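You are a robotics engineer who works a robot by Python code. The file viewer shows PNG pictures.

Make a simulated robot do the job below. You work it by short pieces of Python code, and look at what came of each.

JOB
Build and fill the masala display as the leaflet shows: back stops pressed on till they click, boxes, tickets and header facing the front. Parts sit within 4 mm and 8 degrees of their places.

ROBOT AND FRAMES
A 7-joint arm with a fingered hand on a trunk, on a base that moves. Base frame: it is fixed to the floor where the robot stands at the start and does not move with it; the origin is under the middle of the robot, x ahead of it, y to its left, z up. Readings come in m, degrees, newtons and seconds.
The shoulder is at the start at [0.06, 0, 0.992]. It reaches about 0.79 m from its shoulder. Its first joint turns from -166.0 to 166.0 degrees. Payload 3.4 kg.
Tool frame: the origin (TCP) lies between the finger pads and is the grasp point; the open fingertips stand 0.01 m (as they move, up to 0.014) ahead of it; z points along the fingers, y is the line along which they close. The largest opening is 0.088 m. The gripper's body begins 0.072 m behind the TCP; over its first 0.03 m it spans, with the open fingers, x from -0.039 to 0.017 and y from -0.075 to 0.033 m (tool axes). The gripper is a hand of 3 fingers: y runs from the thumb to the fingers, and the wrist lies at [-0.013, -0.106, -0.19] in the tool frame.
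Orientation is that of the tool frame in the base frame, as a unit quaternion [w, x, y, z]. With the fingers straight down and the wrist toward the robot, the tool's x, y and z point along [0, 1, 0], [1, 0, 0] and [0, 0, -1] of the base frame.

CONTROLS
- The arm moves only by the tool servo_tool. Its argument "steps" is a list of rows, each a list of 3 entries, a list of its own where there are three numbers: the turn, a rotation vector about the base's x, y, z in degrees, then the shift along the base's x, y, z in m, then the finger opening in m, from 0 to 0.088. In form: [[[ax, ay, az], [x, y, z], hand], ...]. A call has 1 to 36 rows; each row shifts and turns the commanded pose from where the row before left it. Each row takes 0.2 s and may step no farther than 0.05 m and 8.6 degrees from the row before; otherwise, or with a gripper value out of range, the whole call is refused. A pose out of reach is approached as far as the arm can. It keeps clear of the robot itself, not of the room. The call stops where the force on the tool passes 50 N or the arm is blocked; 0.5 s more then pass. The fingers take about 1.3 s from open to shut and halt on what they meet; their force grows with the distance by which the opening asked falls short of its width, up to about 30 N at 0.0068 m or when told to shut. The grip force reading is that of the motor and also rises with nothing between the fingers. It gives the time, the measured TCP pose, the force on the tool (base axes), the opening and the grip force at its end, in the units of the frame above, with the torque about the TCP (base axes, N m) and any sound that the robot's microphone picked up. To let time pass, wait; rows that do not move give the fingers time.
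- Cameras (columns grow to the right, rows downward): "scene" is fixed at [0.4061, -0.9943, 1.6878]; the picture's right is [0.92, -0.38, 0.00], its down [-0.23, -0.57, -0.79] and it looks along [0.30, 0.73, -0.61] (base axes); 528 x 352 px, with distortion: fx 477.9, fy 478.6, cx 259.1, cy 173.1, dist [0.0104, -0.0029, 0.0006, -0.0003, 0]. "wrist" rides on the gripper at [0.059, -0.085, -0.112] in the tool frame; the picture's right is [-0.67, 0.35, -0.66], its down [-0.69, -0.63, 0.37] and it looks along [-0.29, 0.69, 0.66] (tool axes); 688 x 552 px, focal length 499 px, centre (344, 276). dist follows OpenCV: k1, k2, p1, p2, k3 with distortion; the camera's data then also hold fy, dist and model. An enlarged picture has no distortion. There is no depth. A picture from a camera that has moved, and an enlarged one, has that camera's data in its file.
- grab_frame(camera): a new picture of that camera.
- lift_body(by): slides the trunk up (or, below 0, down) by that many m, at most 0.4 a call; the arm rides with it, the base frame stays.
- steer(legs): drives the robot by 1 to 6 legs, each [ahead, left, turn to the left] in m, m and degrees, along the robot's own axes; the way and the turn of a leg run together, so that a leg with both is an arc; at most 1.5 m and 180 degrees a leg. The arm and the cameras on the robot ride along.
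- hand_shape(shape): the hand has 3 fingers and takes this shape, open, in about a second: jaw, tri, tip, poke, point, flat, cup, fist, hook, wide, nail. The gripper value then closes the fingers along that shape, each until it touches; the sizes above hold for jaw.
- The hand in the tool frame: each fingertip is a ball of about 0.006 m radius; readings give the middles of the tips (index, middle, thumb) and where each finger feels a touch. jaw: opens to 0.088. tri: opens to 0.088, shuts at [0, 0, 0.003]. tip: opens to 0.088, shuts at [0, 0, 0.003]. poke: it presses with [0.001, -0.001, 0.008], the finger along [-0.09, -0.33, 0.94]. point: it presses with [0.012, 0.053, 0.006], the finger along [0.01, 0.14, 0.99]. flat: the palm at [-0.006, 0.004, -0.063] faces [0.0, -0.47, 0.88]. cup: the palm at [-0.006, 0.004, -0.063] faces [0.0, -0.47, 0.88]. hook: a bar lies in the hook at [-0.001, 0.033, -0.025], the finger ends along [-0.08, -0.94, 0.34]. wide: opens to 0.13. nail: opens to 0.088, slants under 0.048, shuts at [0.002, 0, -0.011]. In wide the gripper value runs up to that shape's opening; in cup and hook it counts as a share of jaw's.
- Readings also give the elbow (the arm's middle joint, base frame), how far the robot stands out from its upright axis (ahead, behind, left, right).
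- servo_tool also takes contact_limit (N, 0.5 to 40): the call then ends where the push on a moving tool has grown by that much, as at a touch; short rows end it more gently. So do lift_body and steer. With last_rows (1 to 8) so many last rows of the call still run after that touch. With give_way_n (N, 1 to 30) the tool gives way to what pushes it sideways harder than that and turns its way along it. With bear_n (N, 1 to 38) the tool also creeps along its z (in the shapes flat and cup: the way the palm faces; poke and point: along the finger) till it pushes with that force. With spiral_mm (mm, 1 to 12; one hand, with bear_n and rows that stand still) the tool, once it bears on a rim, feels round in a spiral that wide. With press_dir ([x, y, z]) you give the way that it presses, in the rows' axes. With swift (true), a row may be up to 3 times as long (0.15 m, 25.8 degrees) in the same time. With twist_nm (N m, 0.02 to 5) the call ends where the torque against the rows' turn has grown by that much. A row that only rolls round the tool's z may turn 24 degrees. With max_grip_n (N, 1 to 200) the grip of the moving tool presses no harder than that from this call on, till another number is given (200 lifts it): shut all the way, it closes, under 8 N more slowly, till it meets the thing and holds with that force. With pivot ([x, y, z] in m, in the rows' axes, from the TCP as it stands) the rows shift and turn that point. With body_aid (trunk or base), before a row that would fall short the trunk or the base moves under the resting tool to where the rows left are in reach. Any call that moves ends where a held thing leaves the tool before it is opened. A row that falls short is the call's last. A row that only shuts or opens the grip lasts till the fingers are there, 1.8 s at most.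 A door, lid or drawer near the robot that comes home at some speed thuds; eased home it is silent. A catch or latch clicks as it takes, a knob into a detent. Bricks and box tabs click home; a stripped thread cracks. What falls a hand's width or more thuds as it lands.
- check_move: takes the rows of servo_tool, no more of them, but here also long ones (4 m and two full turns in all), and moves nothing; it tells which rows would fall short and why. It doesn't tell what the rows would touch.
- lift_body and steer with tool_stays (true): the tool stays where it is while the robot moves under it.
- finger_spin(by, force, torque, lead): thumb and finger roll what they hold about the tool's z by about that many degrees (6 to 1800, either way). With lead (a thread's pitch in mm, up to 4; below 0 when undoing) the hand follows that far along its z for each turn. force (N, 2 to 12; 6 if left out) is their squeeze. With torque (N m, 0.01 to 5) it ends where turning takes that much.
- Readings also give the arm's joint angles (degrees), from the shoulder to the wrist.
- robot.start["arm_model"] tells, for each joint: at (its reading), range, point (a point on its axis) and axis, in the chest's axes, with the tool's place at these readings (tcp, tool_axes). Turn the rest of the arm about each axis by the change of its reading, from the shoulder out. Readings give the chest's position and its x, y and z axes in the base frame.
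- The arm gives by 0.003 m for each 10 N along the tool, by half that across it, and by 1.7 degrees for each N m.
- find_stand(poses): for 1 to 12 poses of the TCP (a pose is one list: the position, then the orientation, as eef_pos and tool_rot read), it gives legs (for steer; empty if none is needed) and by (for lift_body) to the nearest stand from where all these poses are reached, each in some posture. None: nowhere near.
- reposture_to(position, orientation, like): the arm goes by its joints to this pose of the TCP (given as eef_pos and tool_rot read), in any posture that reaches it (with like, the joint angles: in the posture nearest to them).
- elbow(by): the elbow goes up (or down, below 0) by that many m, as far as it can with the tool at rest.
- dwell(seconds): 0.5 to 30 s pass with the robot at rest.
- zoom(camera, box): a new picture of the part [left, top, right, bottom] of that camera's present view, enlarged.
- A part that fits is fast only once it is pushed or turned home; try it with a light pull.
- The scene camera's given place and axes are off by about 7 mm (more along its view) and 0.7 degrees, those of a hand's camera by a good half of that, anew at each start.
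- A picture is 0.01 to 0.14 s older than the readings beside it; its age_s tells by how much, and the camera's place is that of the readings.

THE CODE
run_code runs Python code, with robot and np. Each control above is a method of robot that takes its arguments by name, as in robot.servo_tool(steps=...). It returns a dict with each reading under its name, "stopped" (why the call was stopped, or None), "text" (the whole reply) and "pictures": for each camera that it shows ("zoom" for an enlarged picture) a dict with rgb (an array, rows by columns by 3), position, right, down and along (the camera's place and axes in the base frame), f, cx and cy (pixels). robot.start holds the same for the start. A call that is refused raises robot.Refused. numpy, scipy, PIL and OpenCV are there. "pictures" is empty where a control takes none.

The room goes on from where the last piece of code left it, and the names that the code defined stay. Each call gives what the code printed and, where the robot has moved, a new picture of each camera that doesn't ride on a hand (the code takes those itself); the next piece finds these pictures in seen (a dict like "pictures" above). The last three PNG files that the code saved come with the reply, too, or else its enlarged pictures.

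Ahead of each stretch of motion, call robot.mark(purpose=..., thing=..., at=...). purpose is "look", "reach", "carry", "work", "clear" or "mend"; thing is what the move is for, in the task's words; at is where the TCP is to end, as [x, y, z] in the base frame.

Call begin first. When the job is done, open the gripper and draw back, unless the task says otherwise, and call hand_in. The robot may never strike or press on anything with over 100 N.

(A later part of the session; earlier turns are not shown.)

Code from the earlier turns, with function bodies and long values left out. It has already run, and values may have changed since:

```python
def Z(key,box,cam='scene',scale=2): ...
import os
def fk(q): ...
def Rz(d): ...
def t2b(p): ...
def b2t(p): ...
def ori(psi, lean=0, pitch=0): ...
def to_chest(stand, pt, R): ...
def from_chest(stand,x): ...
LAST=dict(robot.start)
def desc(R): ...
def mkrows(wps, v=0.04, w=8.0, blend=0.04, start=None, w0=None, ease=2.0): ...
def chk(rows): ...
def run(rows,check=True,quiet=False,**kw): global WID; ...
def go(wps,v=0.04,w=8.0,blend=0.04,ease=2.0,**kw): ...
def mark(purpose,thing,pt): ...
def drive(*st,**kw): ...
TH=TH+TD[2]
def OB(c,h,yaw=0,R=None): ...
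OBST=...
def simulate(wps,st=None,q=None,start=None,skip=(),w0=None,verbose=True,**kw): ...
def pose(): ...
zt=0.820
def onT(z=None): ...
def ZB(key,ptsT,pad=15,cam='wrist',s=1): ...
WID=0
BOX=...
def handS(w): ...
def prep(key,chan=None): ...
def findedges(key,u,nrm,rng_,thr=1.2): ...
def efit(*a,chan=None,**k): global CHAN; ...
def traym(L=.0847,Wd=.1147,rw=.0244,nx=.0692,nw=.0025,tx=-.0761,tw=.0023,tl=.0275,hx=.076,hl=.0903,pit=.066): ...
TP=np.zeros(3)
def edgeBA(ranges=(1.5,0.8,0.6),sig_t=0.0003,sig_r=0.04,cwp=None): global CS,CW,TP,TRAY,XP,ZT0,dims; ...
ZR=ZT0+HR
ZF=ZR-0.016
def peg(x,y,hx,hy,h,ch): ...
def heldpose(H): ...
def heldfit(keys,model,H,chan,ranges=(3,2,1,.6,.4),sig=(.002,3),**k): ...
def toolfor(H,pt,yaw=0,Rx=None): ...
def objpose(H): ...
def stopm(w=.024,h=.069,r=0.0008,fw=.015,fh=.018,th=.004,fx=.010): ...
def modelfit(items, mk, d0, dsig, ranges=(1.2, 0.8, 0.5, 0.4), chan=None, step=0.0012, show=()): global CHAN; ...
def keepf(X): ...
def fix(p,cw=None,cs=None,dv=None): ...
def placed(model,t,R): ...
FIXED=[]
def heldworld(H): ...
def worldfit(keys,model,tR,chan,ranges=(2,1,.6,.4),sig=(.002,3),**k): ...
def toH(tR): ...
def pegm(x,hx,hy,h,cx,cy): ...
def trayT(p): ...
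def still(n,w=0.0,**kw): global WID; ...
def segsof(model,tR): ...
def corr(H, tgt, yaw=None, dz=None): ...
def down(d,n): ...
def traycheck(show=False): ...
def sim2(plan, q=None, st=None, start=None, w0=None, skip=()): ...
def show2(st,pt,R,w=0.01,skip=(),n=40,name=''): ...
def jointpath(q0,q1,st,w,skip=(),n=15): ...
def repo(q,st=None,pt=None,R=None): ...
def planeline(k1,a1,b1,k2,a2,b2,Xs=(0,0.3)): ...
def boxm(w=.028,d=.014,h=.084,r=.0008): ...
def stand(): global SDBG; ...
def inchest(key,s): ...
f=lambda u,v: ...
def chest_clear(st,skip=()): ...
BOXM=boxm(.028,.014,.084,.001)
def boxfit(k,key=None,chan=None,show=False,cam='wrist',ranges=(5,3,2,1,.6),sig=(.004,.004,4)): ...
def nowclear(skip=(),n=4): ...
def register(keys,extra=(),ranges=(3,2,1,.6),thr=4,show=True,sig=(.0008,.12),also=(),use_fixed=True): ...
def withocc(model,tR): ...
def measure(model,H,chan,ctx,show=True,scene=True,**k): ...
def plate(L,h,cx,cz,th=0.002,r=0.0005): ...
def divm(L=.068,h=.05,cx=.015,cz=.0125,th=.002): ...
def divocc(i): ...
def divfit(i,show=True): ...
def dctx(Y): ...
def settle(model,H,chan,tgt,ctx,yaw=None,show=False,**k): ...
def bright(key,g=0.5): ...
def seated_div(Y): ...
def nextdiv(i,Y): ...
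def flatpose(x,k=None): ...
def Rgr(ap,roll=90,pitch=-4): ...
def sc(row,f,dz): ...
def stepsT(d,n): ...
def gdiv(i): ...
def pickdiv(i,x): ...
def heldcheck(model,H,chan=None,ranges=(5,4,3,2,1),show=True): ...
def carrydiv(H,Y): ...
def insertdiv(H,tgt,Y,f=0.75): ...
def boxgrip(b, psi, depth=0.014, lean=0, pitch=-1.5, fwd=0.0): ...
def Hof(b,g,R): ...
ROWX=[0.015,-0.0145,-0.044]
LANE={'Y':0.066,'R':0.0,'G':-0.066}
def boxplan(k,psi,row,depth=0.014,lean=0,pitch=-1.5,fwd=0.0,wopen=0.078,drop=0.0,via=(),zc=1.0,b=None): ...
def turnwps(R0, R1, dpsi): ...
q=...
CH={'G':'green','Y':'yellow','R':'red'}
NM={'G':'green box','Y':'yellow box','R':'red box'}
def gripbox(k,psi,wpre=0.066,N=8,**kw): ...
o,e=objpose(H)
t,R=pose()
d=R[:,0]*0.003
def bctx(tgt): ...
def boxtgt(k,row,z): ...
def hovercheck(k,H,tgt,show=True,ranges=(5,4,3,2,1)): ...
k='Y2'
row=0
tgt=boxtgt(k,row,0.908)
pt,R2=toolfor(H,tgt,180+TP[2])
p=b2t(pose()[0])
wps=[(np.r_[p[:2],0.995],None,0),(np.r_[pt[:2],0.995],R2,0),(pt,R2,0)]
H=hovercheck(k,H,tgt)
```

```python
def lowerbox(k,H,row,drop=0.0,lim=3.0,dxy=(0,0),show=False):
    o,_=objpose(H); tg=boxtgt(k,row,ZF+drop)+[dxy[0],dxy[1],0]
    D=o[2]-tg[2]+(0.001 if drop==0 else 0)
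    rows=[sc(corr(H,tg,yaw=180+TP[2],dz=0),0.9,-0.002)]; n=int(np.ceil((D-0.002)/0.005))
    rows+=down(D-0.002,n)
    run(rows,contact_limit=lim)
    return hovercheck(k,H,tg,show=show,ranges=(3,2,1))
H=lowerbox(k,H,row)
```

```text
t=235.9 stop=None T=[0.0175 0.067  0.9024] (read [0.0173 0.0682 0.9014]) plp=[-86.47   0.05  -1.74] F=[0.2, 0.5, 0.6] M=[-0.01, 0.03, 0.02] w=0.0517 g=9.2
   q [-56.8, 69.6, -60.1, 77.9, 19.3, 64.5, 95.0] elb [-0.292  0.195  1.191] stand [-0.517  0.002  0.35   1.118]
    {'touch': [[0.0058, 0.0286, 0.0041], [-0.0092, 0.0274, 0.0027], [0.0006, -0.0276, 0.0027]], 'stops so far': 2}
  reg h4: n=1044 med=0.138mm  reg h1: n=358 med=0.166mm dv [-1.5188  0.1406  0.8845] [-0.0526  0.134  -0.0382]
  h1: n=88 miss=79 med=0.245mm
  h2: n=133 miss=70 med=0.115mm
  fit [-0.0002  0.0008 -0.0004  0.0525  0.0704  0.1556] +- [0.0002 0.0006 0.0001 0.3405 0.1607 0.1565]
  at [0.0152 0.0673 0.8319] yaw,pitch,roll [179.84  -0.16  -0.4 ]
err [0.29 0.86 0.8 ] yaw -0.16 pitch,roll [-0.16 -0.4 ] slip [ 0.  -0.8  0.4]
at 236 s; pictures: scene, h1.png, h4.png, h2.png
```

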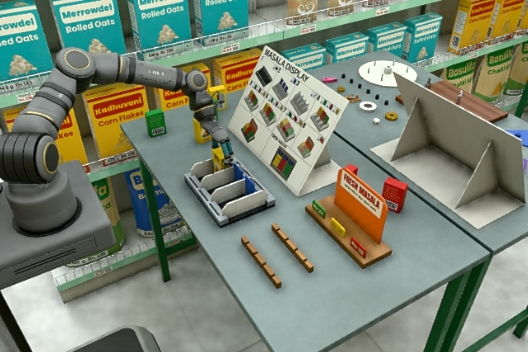

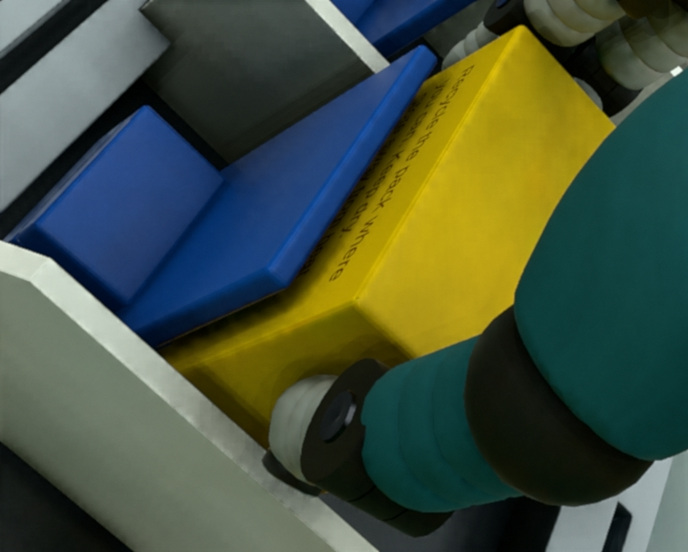

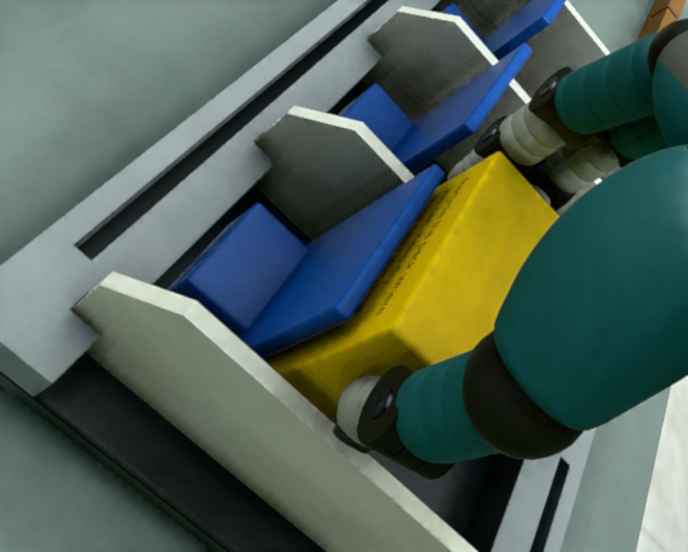

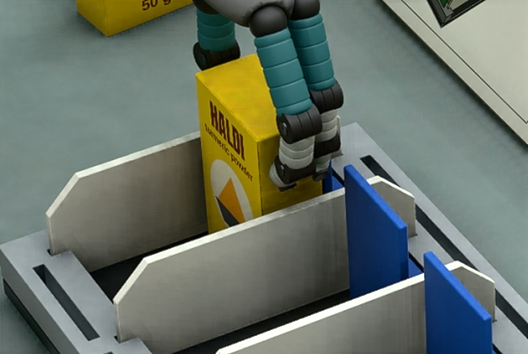

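```python
PLACED={}
def release(k,H,w=0.066,dz=0.0):
    o,e=objpose(H); p=b2t(pose()[0])
    mark('clear',NM[k[0]],p+[0,0,0.05])
    run([[[0,0,0],[0,0,-dz],WID]]*(dz>0)+[[[0,0,0],[0,0,0],w]],check=False,quiet=True)
    PLACED[k]=np.array([o[0],o[1],e[0]%360]); OBST['p'+k]=OB([o[0],o[1],ZF+.042],[.014,.028,.042],e[0])
def checkplaced(k,show=False,keep=False,cam='scene'):
    b=PLACED[k]; key='p'+k
    ZB(key,[np.array([b[0],b[1],ZF])+[a,c,z] for a in (-.014,.014) for c in (-.028,.028) for z in (0,.084)],pad=8 if cam=='scene' else 20,cam=cam)
    t,R=t2b([b[0],b[1],ZF]),Rz(TH+b[2])
    global FIXED
    FIXED=[f for f in FIXED if f[0].get('name')!=k]
    x=efit([key],withocc(BOXM,(t,R)),onT(ZF),b,(.002,.002,2),ranges=(3,2,1),chan=CH[k[0]],show=show)
    if not show and not keep: os.remove(key+'.png')
    PLACED[k]=np.array(x); OBST['p'+k]=OB([x[0],x[1],ZF+.042],[.014,.028,.042],x[2])
    FIXED.append((dict(BOXM,ref=False,name=k),t2b([x[0],x[1],ZF]),Rz(TH+x[2])))
release(k,H,0.066,0.0008)
k='G1'; psi=BOX[k][2]-90
g,R=boxgrip(BOX[k],psi); p=b2t(pose()[0])
wps=[(np.r_[p[:2],0.955],None,0.066),(g+[0,-0.03,0.07],R,0.078),(g+[0,0,0.036],R,0.078)]
simulate(wps,skip=['table','tray','pY2'],blend=0.02)
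mark('reach',NM[k[0]],g); go(wps,blend=0.02,v=0.04)
checkplaced('Y2',True)
x=boxfit(k,show=True); print(x, LAST['fingertips'])
```

```text
16 rows; q [-84.  56. -46.  81.   6.  32.  57.] margin 47 elb [-0.41  0.23  1.24] [(0.003, 'fingers', 'stopM'), (0.009, 'fingers', 'stopL'), (0.017, 'thumb', 'div0.099'), (0.017, 'thumb', 'stopL'), (0.019, 'fingers', 'div0.033'), (0.019, 'thumb', 'G1')]
t=240.9 stop=None T=[-0.0596  0.3997  0.9288] (read [-0.0589  0.4007  0.9287]) plp=[-0.33 -0.08 -1.53] F=[0.3, 0.3, 0.0] M=[-0.03, 0.0, -0.01] w=0.0773 g=0.2
   q [-82.8, 55.9, -45.3, 80.9, 6.1, 31.6, 56.3] elb [-0.403  0.226  1.249] stand [-0.517  0.003  0.35   1.12 ]
    {'stops so far': 2}
  pY2: n=194 miss=9 med=0.188mm
  fit [  0.0161   0.0677 181.1226] +- [0.0001 0.0002 0.1826]
  bG1: n=284 miss=37 med=0.097mm
  fit [-0.0607  0.3994 89.2856] +- [0.0001 0.     0.0884]
[-0.0607  0.3994 89.2856] [[0.0049, 0.0448, 0.004], [-0.0082, 0.044, 0.0033], [0.0002, -0.0449, 0.0019]]
at 241 s; pictures: scene, pY2.png, bG1.png
```

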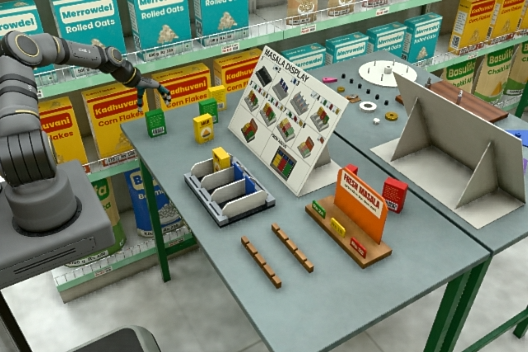

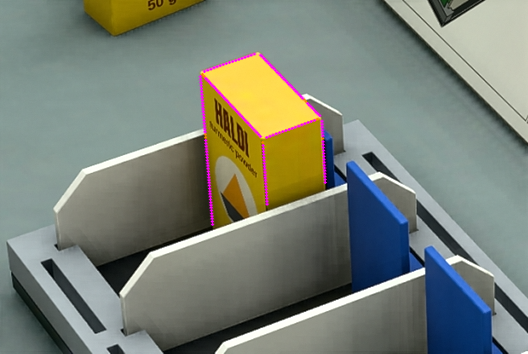

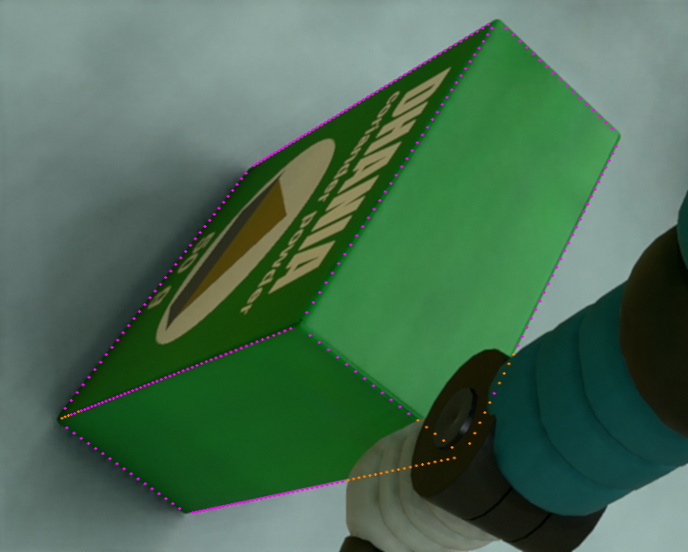

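```python
def gripbox(k,psi,wpre=0.072,N=9,**kw):
    g,R=boxgrip(BOX[k],psi,**kw)
    mark('reach',NM[k[0]],g)
    rows=mkrows([(g,R,wpre)],v=0.016,ease=1)+[[[0,0,0],[0,0,0],wpre],[[0,0,0],[0,0,0],0.0]]
    run(rows,max_grip_n=N); print('  tips',LAST['fingertips'],'touch',LAST.get('touch'))
    H=toH((t2b([BOX[k][0],BOX[k][1],zt]),Rz(TH+BOX[k][2])))
    H=heldcheck(BOXM,H,CH[k[0]],ranges=(4,3,2,1)); print('  H',H[0])
    OBST.pop(k,None); return H
H=gripbox(k,BOX[k][2]-90,fwd=0.0005)
```

```text
t=243.5 stop=None T=[-0.0621  0.4018  0.8924] (read [-0.0613  0.4026  0.8921]) plp=[-0.15 -0.04 -1.56] F=[-0.4, -0.4, 0.0] M=[0.01, -0.01, 0.0] w=0.052 g=9.0
   q [-82.4, 60.6, -44.0, 80.2, 6.9, 28.5, 58.7] elb [-0.401  0.234  1.227] stand [-0.517  0.002  0.35   1.12 ]
    {'mean force': [0.11, 0.01, 0.09], 'touch': [[0.0046, 0.0283, 0.0028], [-0.0086, 0.0297, 0.0024], [-0.0004, -0.0272, 0.0028]], 'stops so far': 2}
  tips [[0.0054, 0.0342, 0.0035], [-0.0088, 0.0327, 0.0032], [0.0003, -0.0308, 0.0023]] touch [[0.0046, 0.0283, 0.0028], [-0.0086, 0.0297, 0.0024], [-0.0004, -0.0272, 0.0028]]
  h1: n=239 miss=82 med=0.126mm
  h2: n=292 miss=29 med=0.180mm
  fit [ 0.0005  0.     -0.0004  0.0882 -0.2775 -0.6188] +- [0.0001 0.0001 0.0001 0.093  0.1203 0.1264]
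  at [-0.0602  0.3994  0.8196] yaw,pitch,roll [88.67 -0.05 -0.29]
  slip mm (tool) [-0.   0.5  0.4] turn [-0.3  0.   0.6]
  H [-0.0023 -0.0001  0.0728]
at 244 s; pictures: scene, h1.png, h2.png
```

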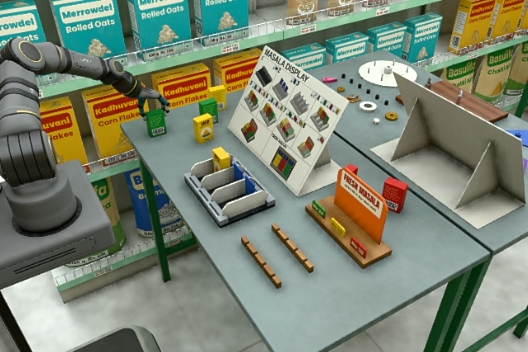

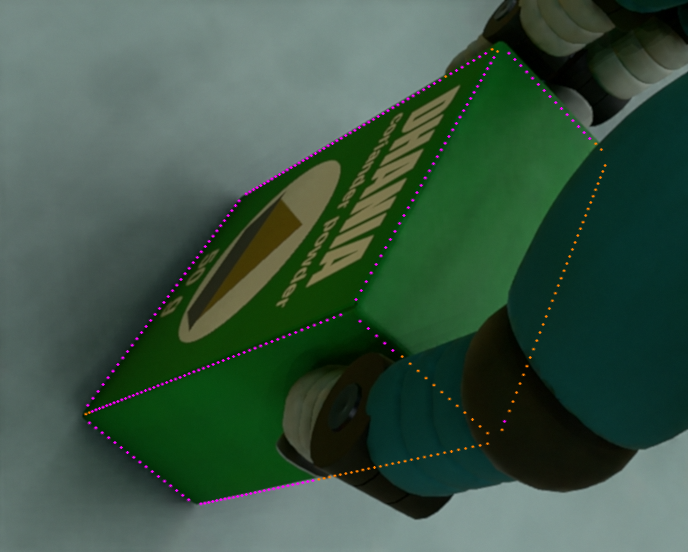

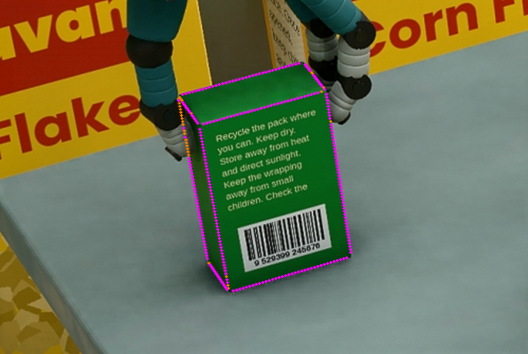

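```python
def carrybox(k,H,row,zh=0.908,zc=0.935,via=(),dpsi=None,v=0.035,**kw):
    tgt=boxtgt(k,row,zh); pt,R2=toolfor(H,tgt,180+TP[2]); p,R=pose(); p=b2t(p); z=pt[2]-zh+zc
    wps=[(np.r_[p[:2],max(z-0.02,p[2])],None,0)]+[(np.r_[a[:2],z],b,0) for a,b in via]+[(np.r_[pt[:2],z],R2,0),(pt,R2,0)]
    simulate([(a,b,0.054) for a,b,c in wps],w0=0.054,skip=['table'],blend=0.03)
    mark('carry',NM[k[0]],pt-[0,0,zh-ZF])
    go(wps,v=v,blend=0.03,ease=2.5,**kw); print('  touch',LAST.get('touch'))
    return hovercheck(k,H,tgt)
H=carrybox(k,H,0,via=[((-0.04,0.2),ori(38,0,-1.5))])
```

```text
17 rows; q [  31.   50.   18.   66.   23.   80. -116.] margin 32 elb [-0.26 -0.1   1.26] [(0.071, 'fingers', 'stopM'), (0.071, 'fingers', 'stopR'), (0.071, 'thumb', 'stopR'), (0.083, 'fingers', 'pY2'), (0.086, 'thumb', 'pY2'), (0.088, 'thumb', 'div-0.099')]
t=248.6 stop=None T=[ 0.0133 -0.066   0.9784] (read [ 0.0132 -0.0655  0.9794]) plp=[90.65 -0.06 -1.27] F=[-0.8, 0.2, -1.6] M=[0.0, 0.0, 0.01] w=0.051 g=8.9
   q [26.6, 48.8, 10.6, 66.4, 28.3, 80.4, -117.7] elb [-0.257 -0.09   1.264] stand [-0.516  0.     0.35   1.119]
    {'touch': [[0.0054, 0.0291, 0.0035], [-0.0089, 0.0289, 0.0034], [0.0001, -0.0272, 0.003]], 'stops so far': 2}
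  touch [[0.0054, 0.0291, 0.0035], [-0.0089, 0.0289, 0.0034], [0.0001, -0.0272, 0.003]]
  reg h4: n=759 med=0.149mm  reg h1: n=224 med=0.111mm dv [-0.4692 -1.236   0.2749] [-0.0922  0.0076 -0.0519]
  h1: n=238 miss=83 med=0.104mm
  h2: n=259 miss=62 med=0.185mm
  fit [-0.001  -0.0004 -0.0004 -0.9061  0.4311  0.0553] +- [0.0001 0.0002 0.0003 0.1401 0.0732 0.1135]
  at [ 0.0147 -0.0647  0.9052] yaw,pitch,roll [179.52  -0.58   0.84]
err [-0.29  0.86 -2.79] yaw -0.48 pitch,roll [-0.58  0.84] slip [ 1.  -0.2  0.3]
at 249 s; pictures: scene, h4.png, h1.png, h2.png
```

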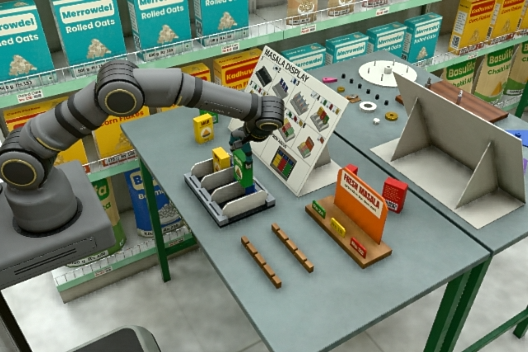

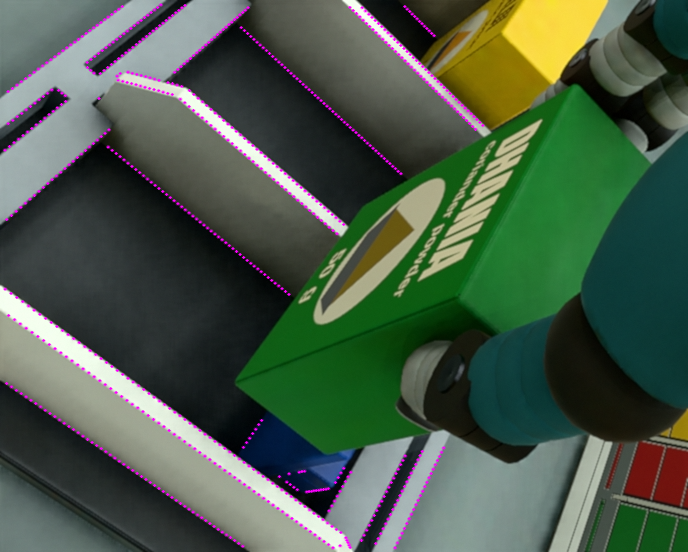

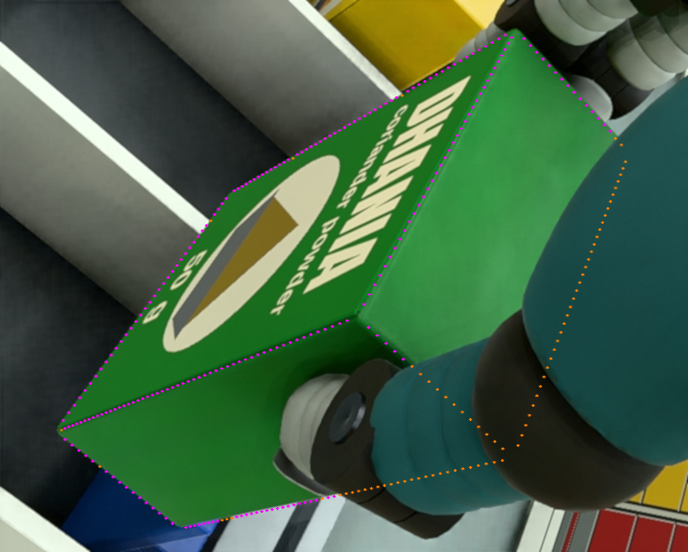

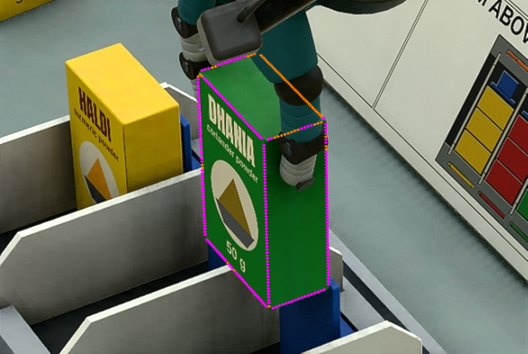

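```python
H=lowerbox(k,H,0,dxy=(0,-0.0005)); os.remove('h4.png'); os.remove('h1.png')
Z('leaf',[266,144,302,182],scale=2)
```

```text
t=252.2 stop=None T=[ 0.0135 -0.0664  0.9059] (read [ 0.014  -0.067   0.9057]) plp=[91.34 -0.51 -1.8 ] F=[-0.7, -0.7, -0.9] M=[0.01, 0.03, -0.01] w=0.051 g=9.5
   q [27.1, 57.4, 10.9, 66.2, 27.9, 74.0, -123.1] elb [-0.24  -0.1    1.229] stand [-0.516  0.001  0.35   1.119]
    {'touch': [[0.0054, 0.029, 0.0031], [-0.0096, 0.029, 0.0021], [-0.0005, -0.027, 0.0033]], 'stops so far': 2}
  reg h4: n=594 med=0.141mm  reg h1: n=190 med=0.150mm dv [-1.5649  0.6516  0.5286] [-0.0901  0.0675 -0.0201]
  h1: n=155 miss=83 med=0.109mm
  h2: n=129 miss=83 med=0.150mm
  fit [ 0.0006 -0.003   0.0002 -0.3792 -0.0897 -0.2379] +- [0.0001 0.0006 0.0005 0.2473 0.1217 0.1496]
  at [ 0.0155 -0.0675  0.8329] yaw,pitch,roll [179.96  -0.12   0.69]
err [ 0.54 -1.49  1.79] yaw -0.04 pitch,roll [-0.12  0.69] slip [-0.1 -3.1 -0.3]
at 252 s; pictures: scene, h2.png, leaf.png
```

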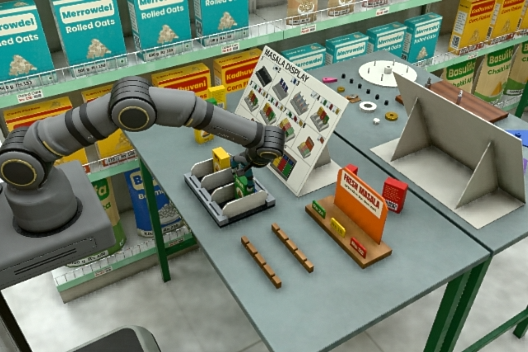

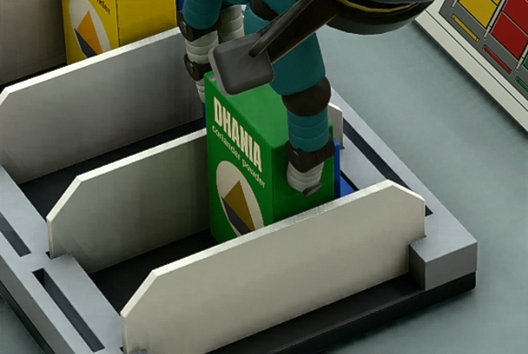

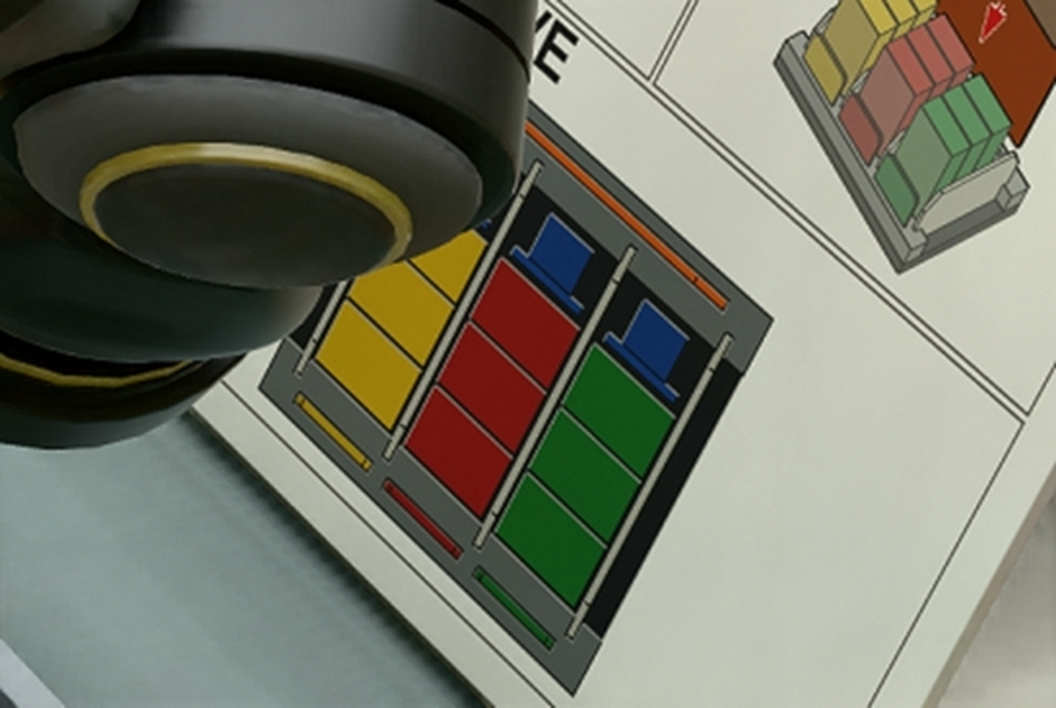

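```python
o,e=objpose(H); OBST['pG1']=OB([o[0],o[1],ZF+.042],[.014,.028,.042],e[0])
OBST['tickets']=OB([0.16,-0.29,0.85],[0.003,0.11,0.025]); OBST['tstand']=OB([0.19,-0.29,0.828],[0.046,0.12,0.009])
ST0=stand(); Q0=np.array(LAST['joint angles']); C_0=pose(); p=b2t(C_0[0])
for S in [(-0.33,-0.10,0),(-0.345,-0.06,-10),(-0.31,-0.12,0)]:
  for lean in (15,25):
    print('==',S,lean)
    g,R,pt,R2=boxplan('R1',-65.5,0,depth=0.006,lean=lean,drop=0.013)
    up=np.r_[p[:2],0.96]
    plan=[('arm',[(up,None,0.066),(np.array([0.03,-0.14,1.03]),ori(20,0,-1.5),0.078)],['pG1']),('base',S),
          ('arm',[(np.r_[g[0]-0.03,g[1]+0.015,1.03],R,0.078),(g+[0,0,0.04],R,0.078),(g,R,0.078)],['R1']),
          ('arm',[(np.r_[g[:2],1.075],R,0.056),(np.array([0.17,-0.2,1.075]),Rz(60)@R,0.056),(np.r_[pt[:2],1.02],R2,0.056),(pt,R2,0.056)],['R1'])]
    sim2(plan,w0=0.066,skip=['table'])
```

```text
== (-0.33, -0.1, 0) 15
  IK fails at [ 0.0135 -0.0664  0.9152] [91.34 -0.51 -1.8 ] [  54.  118.   76.   60.   -7.   69. -172.]
13 rows; q [  54.  118.   76.   60.   -7.   69. -172.] margin 999 elb [-0.25 -0.1   1.27] []
drive -> [ 0.087 -0.261  0.915] (0.002, 'fingers', 'pG1') chest (0.075, 'tray') base 0.115
  IK fails at [ 0.0897 -0.2607  0.9167] [89.03 -0.44 -2.06] [  54.  118.   75.   59.   -6.   68. -172.]
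25 rows; q [  54.  118.   75.   59.   -6.   68. -172.] margin 999 elb [-0.17 -0.29  1.27] []
  IK fails at [ 0.0931 -0.2609  0.9187] [87.09 -0.37 -2.32] [  53.  118.   74.   59.   -4.   68. -172.]
44 rows; q [  53.  118.   74.   59.   -4.   68. -172.] margin 999 elb [-0.17 -0.29  1.27] []
== (-0.33, -0.1, 0) 25
  IK fails at [ 0.0135 -0.0664  0.9152] [91.34 -0.51 -1.8 ] [  54.  118.   76.   60.   -7.   69. -172.]
13 rows; q [  54.  118.   76.   60.   -7.   69. -172.] margin 999 elb [-0.25 -0.1   1.27] []
drive -> [ 0.087 -0.261  0.915] (0.002, 'fingers', 'pG1') chest (0.075, 'tray') base 0.115
  IK fails at [ 0.0897 -0.2607  0.9167] [89.06 -0.4  -2.23] [  54.  118.   75.   59.   -5.   68. -172.]
25 rows; q [  54.  118.   75.   59.   -5.   68. -172.] margin 999 elb [-0.17 -0.29  1.27] []
  IK fails at [ 0.093  -0.2609  0.9187] [87.15 -0.29 -2.66] [  53.  118.   74.   59.   -4.   68. -172.]
44 rows; q [  53.  118.   74.   59.   -4.   68. -172.] margin 999 elb [-0.17 -0.29  1.27] []
== (-0.345, -0.06, -10) 15
  IK fails at [ 0.0135 -0.0664  0.9152] [91.34 -0.51 -1.8 ] [  54.  118.   76.   60.   -7.   69. -172.]
13 rows; q [  54.  118.   76.   60.   -7.   69. -172.] margin 999 elb [-0.25 -0.1   1.27] []
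drive -> [ 0.037 -0.291  0.915] (0.002, 'fingers', 'pG1') chest (0.063, 'tray') base 0.121
  IK fails at [ 0.0413 -0.2902  0.9168] [79.05 -0.42 -2.06] [  54.  118.   75.   59.   -5.   68. -172.]
24 rows; q [  54.  118.   75.   59.   -5.   68. -172.] margin 999 elb [-0.22 -0.28  1.27] []
  IK fails at [ 0.0456 -0.29    0.9189] [77.08 -0.32 -2.32] [  53.  118.   74.   58.   -4.   68. -172.]
42 rows; q [  53.  118.   74.   58.   -4.   68. -172.] margin 999 elb [-0.22 -0.28  1.27] []
== (-0.345, -0.06, -10) 25
  IK fails at [ 0.0135 -0.0664  0.9152] [91.34 -0.51 -1.8 ] [  54.  118.   76.   60.   -7.   69. -172.]
13 rows; q [  54.  118.   76.   60.   -7.   69. -172.] margin 999 elb [-0.25 -0.1   1.27] []
drive -> [ 0.037 -0.291  0.915] (0.002, 'fingers', 'pG1') chest (0.063, 'tray') base 0.121
  IK fails at [ 0.0413 -0.2902  0.9168] [79.07 -0.36 -2.23] [  54.  118.   75.   59.   -5.   68. -172.]
24 rows; q [  54.  118.   75.   59.   -5.   68. -172.] margin 999 elb [-0.22 -0.28  1.27] []
  IK fails at [ 0.0456 -0.29    0.9189] [77.13 -0.21 -2.66] [  53.  118.   74.   58.   -3.   68. -172.]
42 rows; q [  53.  118.   74.   58.   -3.   68. -172.] margin 999 elb [-0.22 -0.28  1.27] []
== (-0.31, -0.12, 0) 15
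  IK fails at [ 0.0135 -0.0664  0.9152] [91.34 -0.51 -1.8 ] [  54.  118.   76.   60.   -7.   69. -172.]
13 rows; q [  54.  118.   76.   60.   -7.   69. -172.] margin 999 elb [-0.25 -0.1   1.27] []
drive -> [ 0.107 -0.281  0.915] (0.002, 'fingers', 'pG1') chest (0.059, 'tray') base 0.095
  IK fails at [ 0.1094 -0.2804  0.9167] [89.03 -0.44 -2.06] [  54.  118.   75.   60.   -6.   68. -172.]
25 rows; q [  54.  118.   75.   60.   -6.   68. -172.] margin 999 elb [-0.15 -0.31  1.27] []
  IK fails at [ 0.1126 -0.2804  0.9187] [87.09 -0.37 -2.32] [  54.  118.   74.   59.   -4.   68. -172.]
44 rows; q [  54.  118.   74.   59.   -4.   68. -172.] margin 999 elb [-0.15 -0.31  1.27] []
== (-0.31, -0.12, 0) 25
  IK fails at [ 0.0135 -0.0664  0.9152] [91.34 -0.51 -1.8 ] [  54.  118.   76.   60.   -7.   69. -172.]
13 rows; q [  54.  118.   76.   60.   -7.   69. -172.] margin 999 elb [-0.25 -0.1   1.27] []
drive -> [ 0.107 -0.281  0.915] (0.002, 'fingers', 'pG1') chest (0.059, 'tray') base 0.095
  IK fails at [ 0.1094 -0.2804  0.9167] [89.06 -0.4  -2.23] [  54.  118.   75.   59.   -5.   68. -172.]
25 rows; q [  54.  118.   75.   59.   -5.   68. -172.] margin 999 elb [-0.15 -0.31  1.27] []
  IK fails at [ 0.1125 -0.2804  0.9187] [87.15 -0.29 -2.66] [  53.  118.   74.   59.   -4.   68. -172.]
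44 rows; q [  53.  118.   74.   59.   -4.   68. -172.] margin 999 elb [-0.15 -0.31  1.27] []
at 252 s; pictures: none, as the robot has not moved
```

```python
print(Q0,ST0); x,R_,_,_=fk(Q0); print(from_chest(ST0,x), desc(Rz(TH+ST0[2])@R_), b2t(C_0[0]), q, p)
```

```text
[  27.1   57.4   10.9   66.2   27.9   74.  -123.1] (-0.5161992987270045, 0.0009070093956348724, 0.3498204879097848, 1.1188)
[-0.2106 -0.248   1.2251] [0.34 0.02 0.05] [ 0.0135 -0.0664  0.9059] [  31.2201   57.7909   17.848    67.0948   22.1389   71.6302 -119.2287] [ 0.0135 -0.0664  0.9059]
at 252 s; pictures: none, as the robot has not moved
```

```python
am=robot.start['arm_model']; print(am if len(str(am))<1500 else str(am)[:1500])
J_=am['joints'] if isinstance(am,dict) and 'joints' in am else am
Q0=np.array([j['at'] for j in J_],float); print(Q0)
x,R_,_,_=fk(np.array(LAST['joint angles'])); print(from_chest(ST0,x), desc(Rz(TH+ST0[2])@R_), b2t(pose()[0]), desc(pose()[1]), stand())
```

```text
{'at': [43.88, -10.99, -15.86, 100.59, 30.0, 72.18, -64.77], 'range': [[-164.0, 164.0], [-84.0, 118.0], [-147.0, 147.0], [2.0, 147.0], [-164.0, 164.0], [-115.0, 115.0], [-172.0, 172.0]], 'point': [[0.0606, -0.0002, -0.1532], [0.0607, -0.0002, 0.0003], [0.0501, 0.0101, 0.077], [0.042, 0.0049, 0.2622], [0.091, -0.0816, 0.2963], [0.1983, -0.2635, 0.2961], [0.2404, -0.2635, 0.2402]], 'axis': [[-0.0007, 0.0002, -1.0], [0.6931, 0.7208, -0.0003], [-0.1367, 0.1319, 0.9818], [0.8601, 0.5075, 0.0516], [0.5082, -0.8612, -0.0009], [0.7229, 0.426, 0.544], [0.6012, 0.0002, -0.7991]], 'slides': [False, False, False, False, False, False, False], 'tcp': [0.3041, -0.2508, 0.1063], 'tool_axes': [[0.0001, 1.0, 0.0003], [1.0, -0.0001, -0.0008], [-0.0008, 0.0003, -1.0]]}
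Traceback (most recent call last):
  File "code150", line 3, in <module>
    Q0=np.array([j['at'] for j in J_],float); print(Q0)
                 ~^^^^^^
TypeError: string indices must be integers, not 'str'
at 252 s; pictures: none, as the robot has not moved
```

```python
Q0=np.array(am['at'],float)
x,R_,_,_=fk(np.array(LAST['joint angles'])); print(from_chest(stand(),x), desc(Rz(TH+stand()[2])@R_), b2t(pose()[0]), desc(pose()[1]), stand(), SDBG)
p=b2t(pose()[0])
for SS in [(-0.33,-0.10,0),(-0.345,-0.06,-10),(-0.31,-0.12,0)]:
  for lean in (15,25):
    print('==',SS,lean)
    g,R,pt,R2=boxplan('R1',-65.5,0,depth=0.006,lean=lean,drop=0.013)
    up=np.r_[p[:2],0.96]
    plan=[('arm',[(up,None,0.066),(np.array([0.03,-0.14,1.03]),ori(20,0,-1.5),0.078)],['pG1']),('base',SS),
          ('arm',[(np.r_[g[0]-0.03,g[1]+0.015,1.03],R,0.078),(g+[0,0,0.04],R,0.078),(g,R,0.078)],['R1']),
          ('arm',[(np.r_[g[:2],1.075],R,0.056),(np.array([0.17,-0.2,1.075]),Rz(60)@R,0.056),(np.r_[pt[:2],1.02],R2,0.056),(pt,R2,0.056)],['R1'])]
    sim2(plan,w0=0.066,skip=['table'])
```

```text
[ 0.0135 -0.0666  0.9049] [91.43 -0.25 -1.81] [ 0.0135 -0.0664  0.9059] [91.34 -0.51 -1.8 ] (-0.5161992987270045, 0.0009070093956348724, 0.3498204879097848, 1.1188) [array([-0.5171,  0.0013]), array([-0.5159,  0.0008]), array([-0.5159,  0.0008])]
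== (-0.33, -0.1, 0) 15
13 rows; q [ 27.  25.   1.  94.  43.  41. -75.] margin 37 elb [-0.33 -0.06  1.34] [(0.008, 'fingers', 'stopM'), (0.014, 'fingers', 'stopR'), (0.018, 'thumb', 'stopR'), (0.022, 'thumb', 'div-0.099'), (0.024, 'fingers', 'div-0.033'), (0.058, 'fingers', 'pY2')]
drive -> [ 0.215 -0.244  1.03 ] (0.043, 'fingers', 'header') chest (0.075, 'tray') base 0.115
17 rows; q [-12.  74. -51.  56.  33.  31.  53.] margin 44 elb [-0.01 -0.07  1.17] [(0.039, 'thumb', 'header'), (0.041, 'wrist', 'header'), (0.044, 'cam', 'leaflet'), (0.053, 'wrist', 'leaflet'), (0.056, 'palm', 'header'), (0.057, 'fingers', 'header')]
28 rows; q [  -4.   25.   -6.  121.   48.   61. -121.] margin 26 elb [-0.13 -0.09  1.34] [(-0.0, 'fingers', 'pY2'), (0.001, 'thumb', 'pG1'), (0.015, 'fingers', 'stopL'), (0.016, 'fingers', 'stopM'), (0.022, 'thumb', 'stopM'), (0.022, 'thumb', 'stopR')]
== (-0.33, -0.1, 0) 25
13 rows; q [ 27.  25.   1.  94.  43.  41. -75.] margin 37 elb [-0.33 -0.06  1.34] [(0.008, 'fingers', 'stopM'), (0.014, 'fingers', 'stopR'), (0.018, 'thumb', 'stopR'), (0.022, 'thumb', 'div-0.099'), (0.024, 'fingers', 'div-0.033'), (0.058, 'fingers', 'pY2')]
drive -> [ 0.215 -0.244  1.03 ] (0.043, 'fingers', 'header') chest (0.075, 'tray') base 0.115
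17 rows; q [-13.  69. -46.  68.  45.  17.  42.] margin 49 elb [-0.02 -0.07  1.19] [(0.019, 'wrist', 'header'), (0.037, 'thumb', 'header'), (0.039, 'palm', 'header'), (0.05, 'cam', 'leaflet'), (0.054, 'fore', 'header'), (0.057, 'fingers', 'header')]
28 rows; q [  -0.   32.   -2.  113.   42.   68. -111.] margin 34 elb [-0.1  -0.1   1.32] [(-0.001, 'fingers', 'pY2'), (0.001, 'thumb', 'pG1'), (0.014, 'fingers', 'stopL'), (0.015, 'fingers', 'stopM'), (0.022, 'thumb', 'stopR'), (0.023, 'thumb', 'stopM')]
== (-0.345, -0.06, -10) 15
13 rows; q [ 27.  25.   1.  94.  43.  41. -75.] margin 37 elb [-0.33 -0.06  1.34] [(0.008, 'fingers', 'stopM'), (0.014, 'fingers', 'stopR'), (0.018, 'thumb', 'stopR'), (0.022, 'thumb', 'div-0.099'), (0.024, 'fingers', 'div-0.033'), (0.058, 'fingers', 'pY2')]
drive -> [ 0.167 -0.297  1.03 ] (0.043, 'fingers', 'header') chest (0.063, 'tray') base 0.121
15 rows; q [-13.  79. -49.  42.  29.  36.  55.] margin 39 elb [-0.02 -0.08  1.15] [(0.039, 'thumb', 'header'), (0.041, 'wrist', 'header'), (0.043, 'fingers', 'header'), (0.044, 'cam', 'leaflet'), (0.053, 'wrist', 'leaflet'), (0.056, 'palm', 'header')]
28 rows; q [  -3.   28.    1.  116.   42.   63. -120.] margin 31 elb [-0.13 -0.09  1.33] [(-0.0, 'fingers', 'pY2'), (0.001, 'thumb', 'pG1'), (0.015, 'fingers', 'stopL'), (0.016, 'fingers', 'stopM'), (0.022, 'thumb', 'stopM'), (0.022, 'thumb', 'stopR')]
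== (-0.345, -0.06, -10) 25
13 rows; q [ 27.  25.   1.  94.  43.  41. -75.] margin 37 elb [-0.33 -0.06  1.34] [(0.008, 'fingers', 'stopM'), (0.014, 'fingers', 'stopR'), (0.018, 'thumb', 'stopR'), (0.022, 'thumb', 'div-0.099'), (0.024, 'fingers', 'div-0.033'), (0.058, 'fingers', 'pY2')]
drive -> [ 0.167 -0.297  1.03 ] (0.043, 'fingers', 'header') chest (0.063, 'tray') base 0.121
16 rows; q [-15.  73. -44.  57.  41.  21.  45.] margin 45 elb [-0.03 -0.07  1.17] [(0.019, 'wrist', 'header'), (0.038, 'thumb', 'header'), (0.039, 'palm', 'header'), (0.043, 'fingers', 'header'), (0.05, 'cam', 'leaflet'), (0.054, 'fore', 'header')]
28 rows; q [  -1.   34.    4.  108.   36.   70. -109.] margin 34 elb [-0.11 -0.1   1.31] [(-0.001, 'fingers', 'pY2'), (0.001, 'thumb', 'pG1'), (0.014, 'fingers', 'stopL'), (0.015, 'fingers', 'stopM'), (0.022, 'thumb', 'stopR'), (0.023, 'thumb', 'stopM')]
== (-0.31, -0.12, 0) 15
13 rows; q [ 27.  25.   1.  94.  43.  41. -75.] margin 37 elb [-0.33 -0.06  1.34] [(0.008, 'fingers', 'stopM'), (0.014, 'fingers', 'stopR'), (0.018, 'thumb', 'stopR'), (0.022, 'thumb', 'div-0.099'), (0.024, 'fingers', 'div-0.033'), (0.058, 'fingers', 'pY2')]
drive -> [ 0.235 -0.264  1.03 ] (0.043, 'fingers', 'header') chest (0.059, 'tray') base 0.095
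17 rows; q [-19.  70. -51.  68.  33.  27.  52.] margin 48 elb [-0.   -0.07  1.19] [(0.039, 'thumb', 'header'), (0.041, 'wrist', 'header'), (0.044, 'cam', 'leaflet'), (0.053, 'wrist', 'leaflet'), (0.056, 'palm', 'header'), (0.059, 'thumb', 'R2')]
28 rows; q [ -15.   23.  -14.  126.   53.   60. -123.] margin 21 elb [-0.12 -0.09  1.35] [(-0.0, 'fingers', 'pY2'), (0.001, 'thumb', 'pG1'), (0.015, 'fingers', 'stopL'), (0.016, 'fingers', 'stopM'), (0.022, 'thumb', 'stopM'), (0.022, 'thumb', 'stopR')]
== (-0.31, -0.12, 0) 25
13 rows; q [ 27.  25.   1.  94.  43.  41. -75.] margin 37 elb [-0.33 -0.06  1.34] [(0.008, 'fingers', 'stopM'), (0.014, 'fingers', 'stopR'), (0.018, 'thumb', 'stopR'), (0.022, 'thumb', 'div-0.099'), (0.024, 'fingers', 'div-0.033'), (0.058, 'fingers', 'pY2')]
drive -> [ 0.235 -0.264  1.03 ] (0.043, 'fingers', 'header') chest (0.059, 'tray') base 0.095
17 rows; q [-17.  64. -45.  77.  46.  13.  39.] margin 49 elb [-0.01 -0.07  1.21] [(0.019, 'wrist', 'header'), (0.038, 'thumb', 'header'), (0.039, 'palm', 'header'), (0.05, 'cam', 'leaflet'), (0.054, 'fore', 'header'), (0.059, 'thumb', 'R2')]
28 rows; q [  -8.   29.   -7.  118.   47.   67. -112.] margin 29 elb [-0.09 -0.1   1.33] [(-0.001, 'fingers', 'pY2'), (0.001, 'thumb', 'pG1'), (0.014, 'fingers', 'stopL'), (0.015, 'fingers', 'stopM'), (0.022, 'thumb', 'stopR'), (0.023, 'thumb', 'stopM')]
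at 252 s; pictures: none, as the robot has not moved
```

```python
def shifted(pt,R,sa,sb):
    # the pose at stand sa that becomes (pt,R) once the robot stands at sb
    p_,R_=to_chest((*sb[:3],sa[3]),pt,R); return from_chest(sa,p_),Rz(TH+sa[2])@R_
SB=(-0.342,-0.06,-3)
p=b2t(pose()[0])
g,R,pt,R2=boxplan('R1',-65.5,0,depth=0.009,lean=17,drop=0.016)
a,Ra=shifted(np.r_[g[0]-0.025,g[1]+0.005,1.03],R,stand(),SB); print(a,desc(Ra))
plan=[('arm',[(np.r_[p[:2],0.96],None,0.066),(np.array([0.08,-0.14,1.03]),ori(15,8,-1.5),0.078),(a,Ra,0.078)],['pG1']),('base',SB),
      ('arm',[(np.r_[g[:2],0.99],R,0.078),(g,R,0.078)],['R1']),
      ('arm',[(np.r_[g[0]-0.01,g[1],1.075],R,0.056),(np.array([0.17,-0.2,1.075]),Rz(60)@R,0.056),(np.r_[pt[:2],1.02],R2,0.056),(pt,R2,0.052)],['R1'])]
last=pt
for k_,psi,kw in [('Y1',7,{}),('G2',-1,{}),('R2',16,dict(depth=0.009,drop=0.016))]:
    g,R,pt,R2=boxplan(k_,psi,1,**kw)
    plan+=[('arm',[(np.r_[last[:2],0.97],None,0.066),(g+[0,0,0.08],R,0.078),(g,R,0.078)],['R1',k_]),
           ('arm',[(np.r_[g[:2],1.0],R,0.054),(np.r_[pt[:2],1.01],R2,0.054),(pt,R2,0.054)],['R1',k_,'Y1'])]
    last=pt
_=sim2(plan,w0=0.066,skip=['table'])
```

```text
[ 0.1687 -0.1733  1.03  ] [-62.59  17.01  -1.37]
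23 rows; q [-13.  58. -52.  59.  30.  39.  45.] margin 37 elb [-0.22  0.03  1.24] [(0.009, 'fingers', 'stopM'), (0.014, 'fingers', 'stopR'), (0.018, 'thumb', 'stopR'), (0.023, 'thumb', 'div-0.099'), (0.025, 'fingers', 'div-0.033'), (0.048, 'fingers', 'header')]
drive -> [ 0.332 -0.274  1.03 ] (0.04, 'fingers', 'header') chest (0.077, 'tray') base 0.142
6 rows; q [ -7.  78. -48.  47.  33.  32.  52.] margin 40 elb [-0.02 -0.07  1.15] [(0.035, 'wrist', 'header'), (0.05, 'cam', 'leaflet'), (0.051, 'palm', 'header'), (0.057, 'wrist', 'leaflet'), (0.058, 'thumb', 'R2'), (0.066, 'fore', 'header')]
28 rows; q [   6.   29.    1.  115.   40.   65. -118.] margin 31 elb [-0.13 -0.09  1.33] [(0.001, 'fingers', 'pY2'), (0.003, 'thumb', 'pG1'), (0.015, 'fingers', 'stopM'), (0.016, 'fingers', 'stopL'), (0.022, 'thumb', 'stopM'), (0.022, 'thumb', 'stopR')]
16 rows; q [-99.  52. -51. 105.  22.  14.  39.] margin 16 elb [-0.28  0.16  1.26] [(0.008, 'fingers', 'pY2'), (0.009, 'thumb', 'pG1'), (0.024, 'fingers', 'stopL'), (0.024, 'fingers', 'stopM'), (0.029, 'thumb', 'stopM'), (0.029, 'thumb', 'stopR')]
20 rows; q [-108.   67.  -74.  119.   34.   67.  100.] margin 28 elb [-0.31  0.18  1.21] [(0.004, 'fingers', 'pY2'), (0.008, 'thumb', 'pY2'), (0.011, 'thumb', 'div0.099'), (0.012, 'fingers', 'div0.033'), (0.032, 'fingers', 'stopL'), (0.032, 'fingers', 'stopM')]
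17 rows; q [-88.  73. -55.  65.  26.  39.  52.] margin 28 elb [-0.23  0.19  1.18] [(0.004, 'fingers', 'pY2'), (0.008, 'thumb', 'pY2'), (0.02, 'thumb', 'div0.099'), (0.022, 'fingers', 'div0.033'), (0.033, 'fingers', 'stopM'), (0.034, 'fingers', 'stopL')]
19 rows; q [ -19.   27.  -40.  131.   60.   66. -158.] margin 10 elb [-0.14 -0.04  1.34] [(0.004, 'fingers', 'pG1'), (0.011, 'thumb', 'div-0.099'), (0.011, 'thumb', 'pG1'), (0.012, 'fingers', 'div-0.033'), (0.033, 'fingers', 'stopM'), (0.033, 'fingers', 'stopR')]
15 rows; q [-12.  59. -40.  79.  89.  44. -88.] margin 15 elb [-0.04 -0.05  1.23] [(-0.005, 'fingers', 'leaflet'), (0.001, 'wrist', 'header'), (0.004, 'fingers', 'pG1'), (0.006, 'palm', 'header'), (0.011, 'thumb', 'pG1'), (0.013, 'thumb', 'header')]
16 rows; q [ -35.   19.  -43.  136.   63.   60. -148.] margin 11 elb [-0.18 -0.03  1.36] [(-0.004, 'fingers', 'leaflet'), (0.006, 'fingers', 'pY2'), (0.011, 'wrist', 'header'), (0.013, 'palm', 'header'), (0.013, 'thumb', 'pG1'), (0.014, 'thumb', 'header')]
at 252 s; pictures: none, as the robot has not moved
```

```python
release('G1',H,0.066,0.0018)
k='R1'; g,R=boxgrip(BOX[k],-65.5,0.009,17); p=b2t(pose()[0])
a,Ra=shifted(np.r_[g[0]-0.025,g[1]+0.005,1.035],R,stand(),SB)
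mark('reach',NM['R'],g)
go([(np.r_[p[:2],0.965],None,0.066),(np.array([0.08,-0.14,1.035]),ori(15,8,-1.5),0.078),(a,Ra,0.078)],blend=0.02,w=8.4)
checkplaced('G1',True); nowclear()
print(chest_clear((*SB,stand()[3])))
drive(SB); nowclear()
x=boxfit(k,show=True); print(x)
```

```text
t=258.3 stop=None T=[ 0.1658 -0.1756  1.0336] (read [ 0.1668 -0.1754  1.034 ]) plp=[-62.6   16.91  -1.25] F=[0.2, 0.2, 0.7] M=[-0.02, 0.02, 0.0] w=0.0775 g=0.1
   q [-12.2, 57.6, -50.8, 58.8, 29.2, 39.5, 45.0] elb [-0.227  0.028  1.24 ] stand [-0.517  0.001  0.353  1.119]
    {'stops so far': 2}
  pG1: n=192 miss=11 med=0.139mm
  fit [  0.0166  -0.0654 180.6968] +- [0.0001 0.0002 0.2338]
clear [(0.053, 'fingers', 'header'), (0.1, 'thumb', 'header'), (0.103, 'thumb', 'leaflet'), (0.115, 'fingers', 'leaflet')]
[(0.062, 'table'), (0.077, 'tray'), (0.085, 'div0.099')]
t=260.1 stop=None T=[ 0.3361 -0.2779  1.0338] (read [ 0.3367 -0.277   1.0333]) plp=[-65.88  16.98  -1.35] F=[-0.3, 0.1, 0.1] M=[0.01, 0.04, -0.01] w=0.0775 g=0.1
   q [-12.1, 57.7, -50.8, 58.7, 29.3, 39.5, 44.9] elb [-0.041 -0.051  1.242] stand [-0.336 -0.061 -3.056  1.118]
    {'stops so far': 2}
clear [(0.083, 'cam', 'leaflet'), (0.105, 'thumb', 'header'), (0.11, 'wrist', 'leaflet'), (0.117, 'fingers', 'R1')]
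  bR1: n=231 miss=0 med=0.062mm
  fit [ 0.3567 -0.2794 23.6362] +- [0.     0.0001 0.1159]
[ 0.3567 -0.2794 23.6362]
at 260 s; pictures: scene, pG1.png, bR1.png
```

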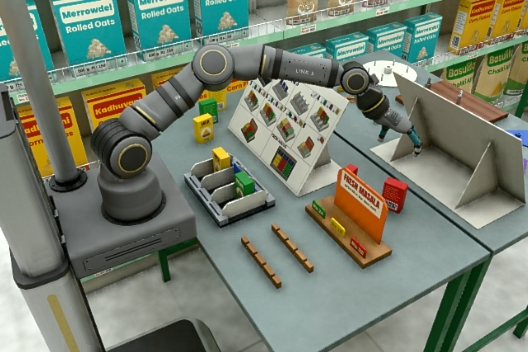

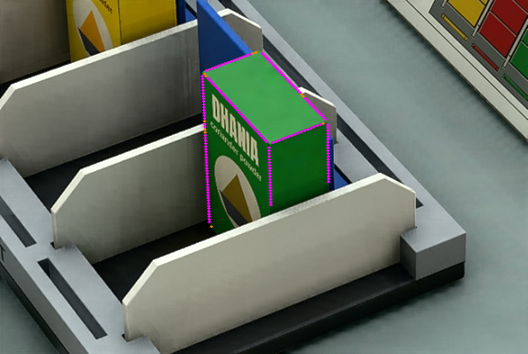

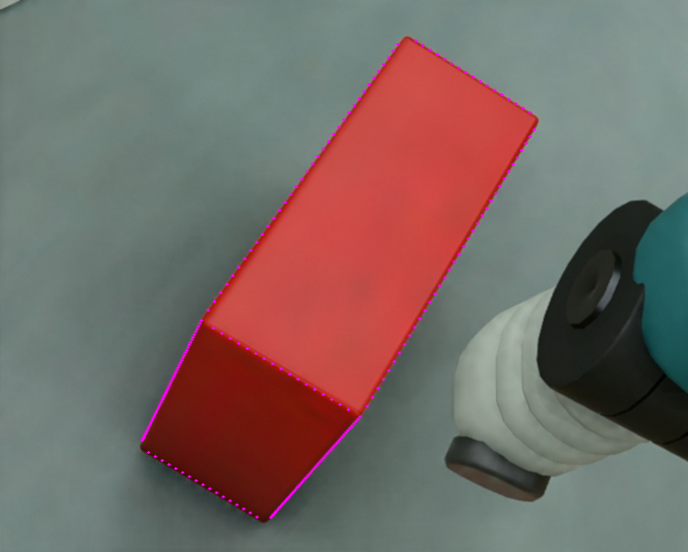

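```python
psi=BOX[k][2]-90
for lean in (0,5,8,12):
    g,R=boxgrip(BOX[k],psi,0.009,lean)
    wps=[(g+[0,0,0.05],R,0.078),(g,R,0.078),(np.r_[g[0]-0.02,g[1],1.075],R,0.078)]
    print(lean,chk(mkrows(wps))[1][:100]); simulate(wps[:2],skip=['table','R1'])
```

```text
0 would fall short: row 3, 4, 9 (row 3: the arm is stretched; short by 0.003 m and 1.0 degrees; no cle
  IK fails at [ 0.3533 -0.2784  0.9657] [-66.27   3.32  -1.47] [  3.  82. -54.  14.  24.  63.  57.]
6 rows; q [  3.  82. -54.  14.  24.  63.  57.] margin 44 elb [-0.02 -0.12  1.13] [(0.059, 'cam', 'leaflet'), (0.084, 'wrist', 'leaflet'), (0.1, 'fore', 'leaflet'), (0.101, 'thumb', 'header'), (0.103, 'thumb', 'R2'), (0.112, 'palm', 'leaflet')]
5 every row is in reach
fingertips at the last pose, as now bent (base frame): [[1.105, -0.259, 1.075]
  IK fails at [ 0.3581 -0.2787  0.9323] [-66.49   5.    -1.49] [  3.  86. -54.  14.  25.  59.  60.]
6 rows; q [  3.  86. -54.  14.  25.  59.  60.] margin 33 elb [-0.02 -0.12  1.12] [(0.051, 'cam', 'leaflet'), (0.061, 'wrist', 'leaflet'), (0.073, 'fore', 'leaflet'), (0.081, 'thumb', 'R2'), (0.095, 'wrist', 'header'), (0.099, 'palm', 'header')]
8 every row is in reach
fingertips at the last pose, as now bent (base frame): [[1.105, -0.259, 1.076]
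6 rows; q [ -3.  84. -53.  30.  27.  47.  58.] margin 28 elb [-0.01 -0.09  1.13] [(0.038, 'wrist', 'leaflet'), (0.047, 'fore', 'leaflet'), (0.05, 'cam', 'leaflet'), (0.056, 'wrist', 'header'), (0.058, 'thumb', 'R2'), (0.068, 'palm', 'header')]
12 every row is in reach
fingertips at the last pose, as now bent (base frame): [[1.105, -0.26, 1.076],
6 rows; q [ -6.  80. -51.  41.  29.  39.  56.] margin 38 elb [-0.01 -0.08  1.14] [(0.045, 'wrist', 'leaflet'), (0.047, 'wrist', 'header'), (0.049, 'cam', 'leaflet'), (0.055, 'fore', 'leaflet'), (0.058, 'thumb', 'R2'), (0.061, 'palm', 'header')]
at 260 s; pictures: scene
```

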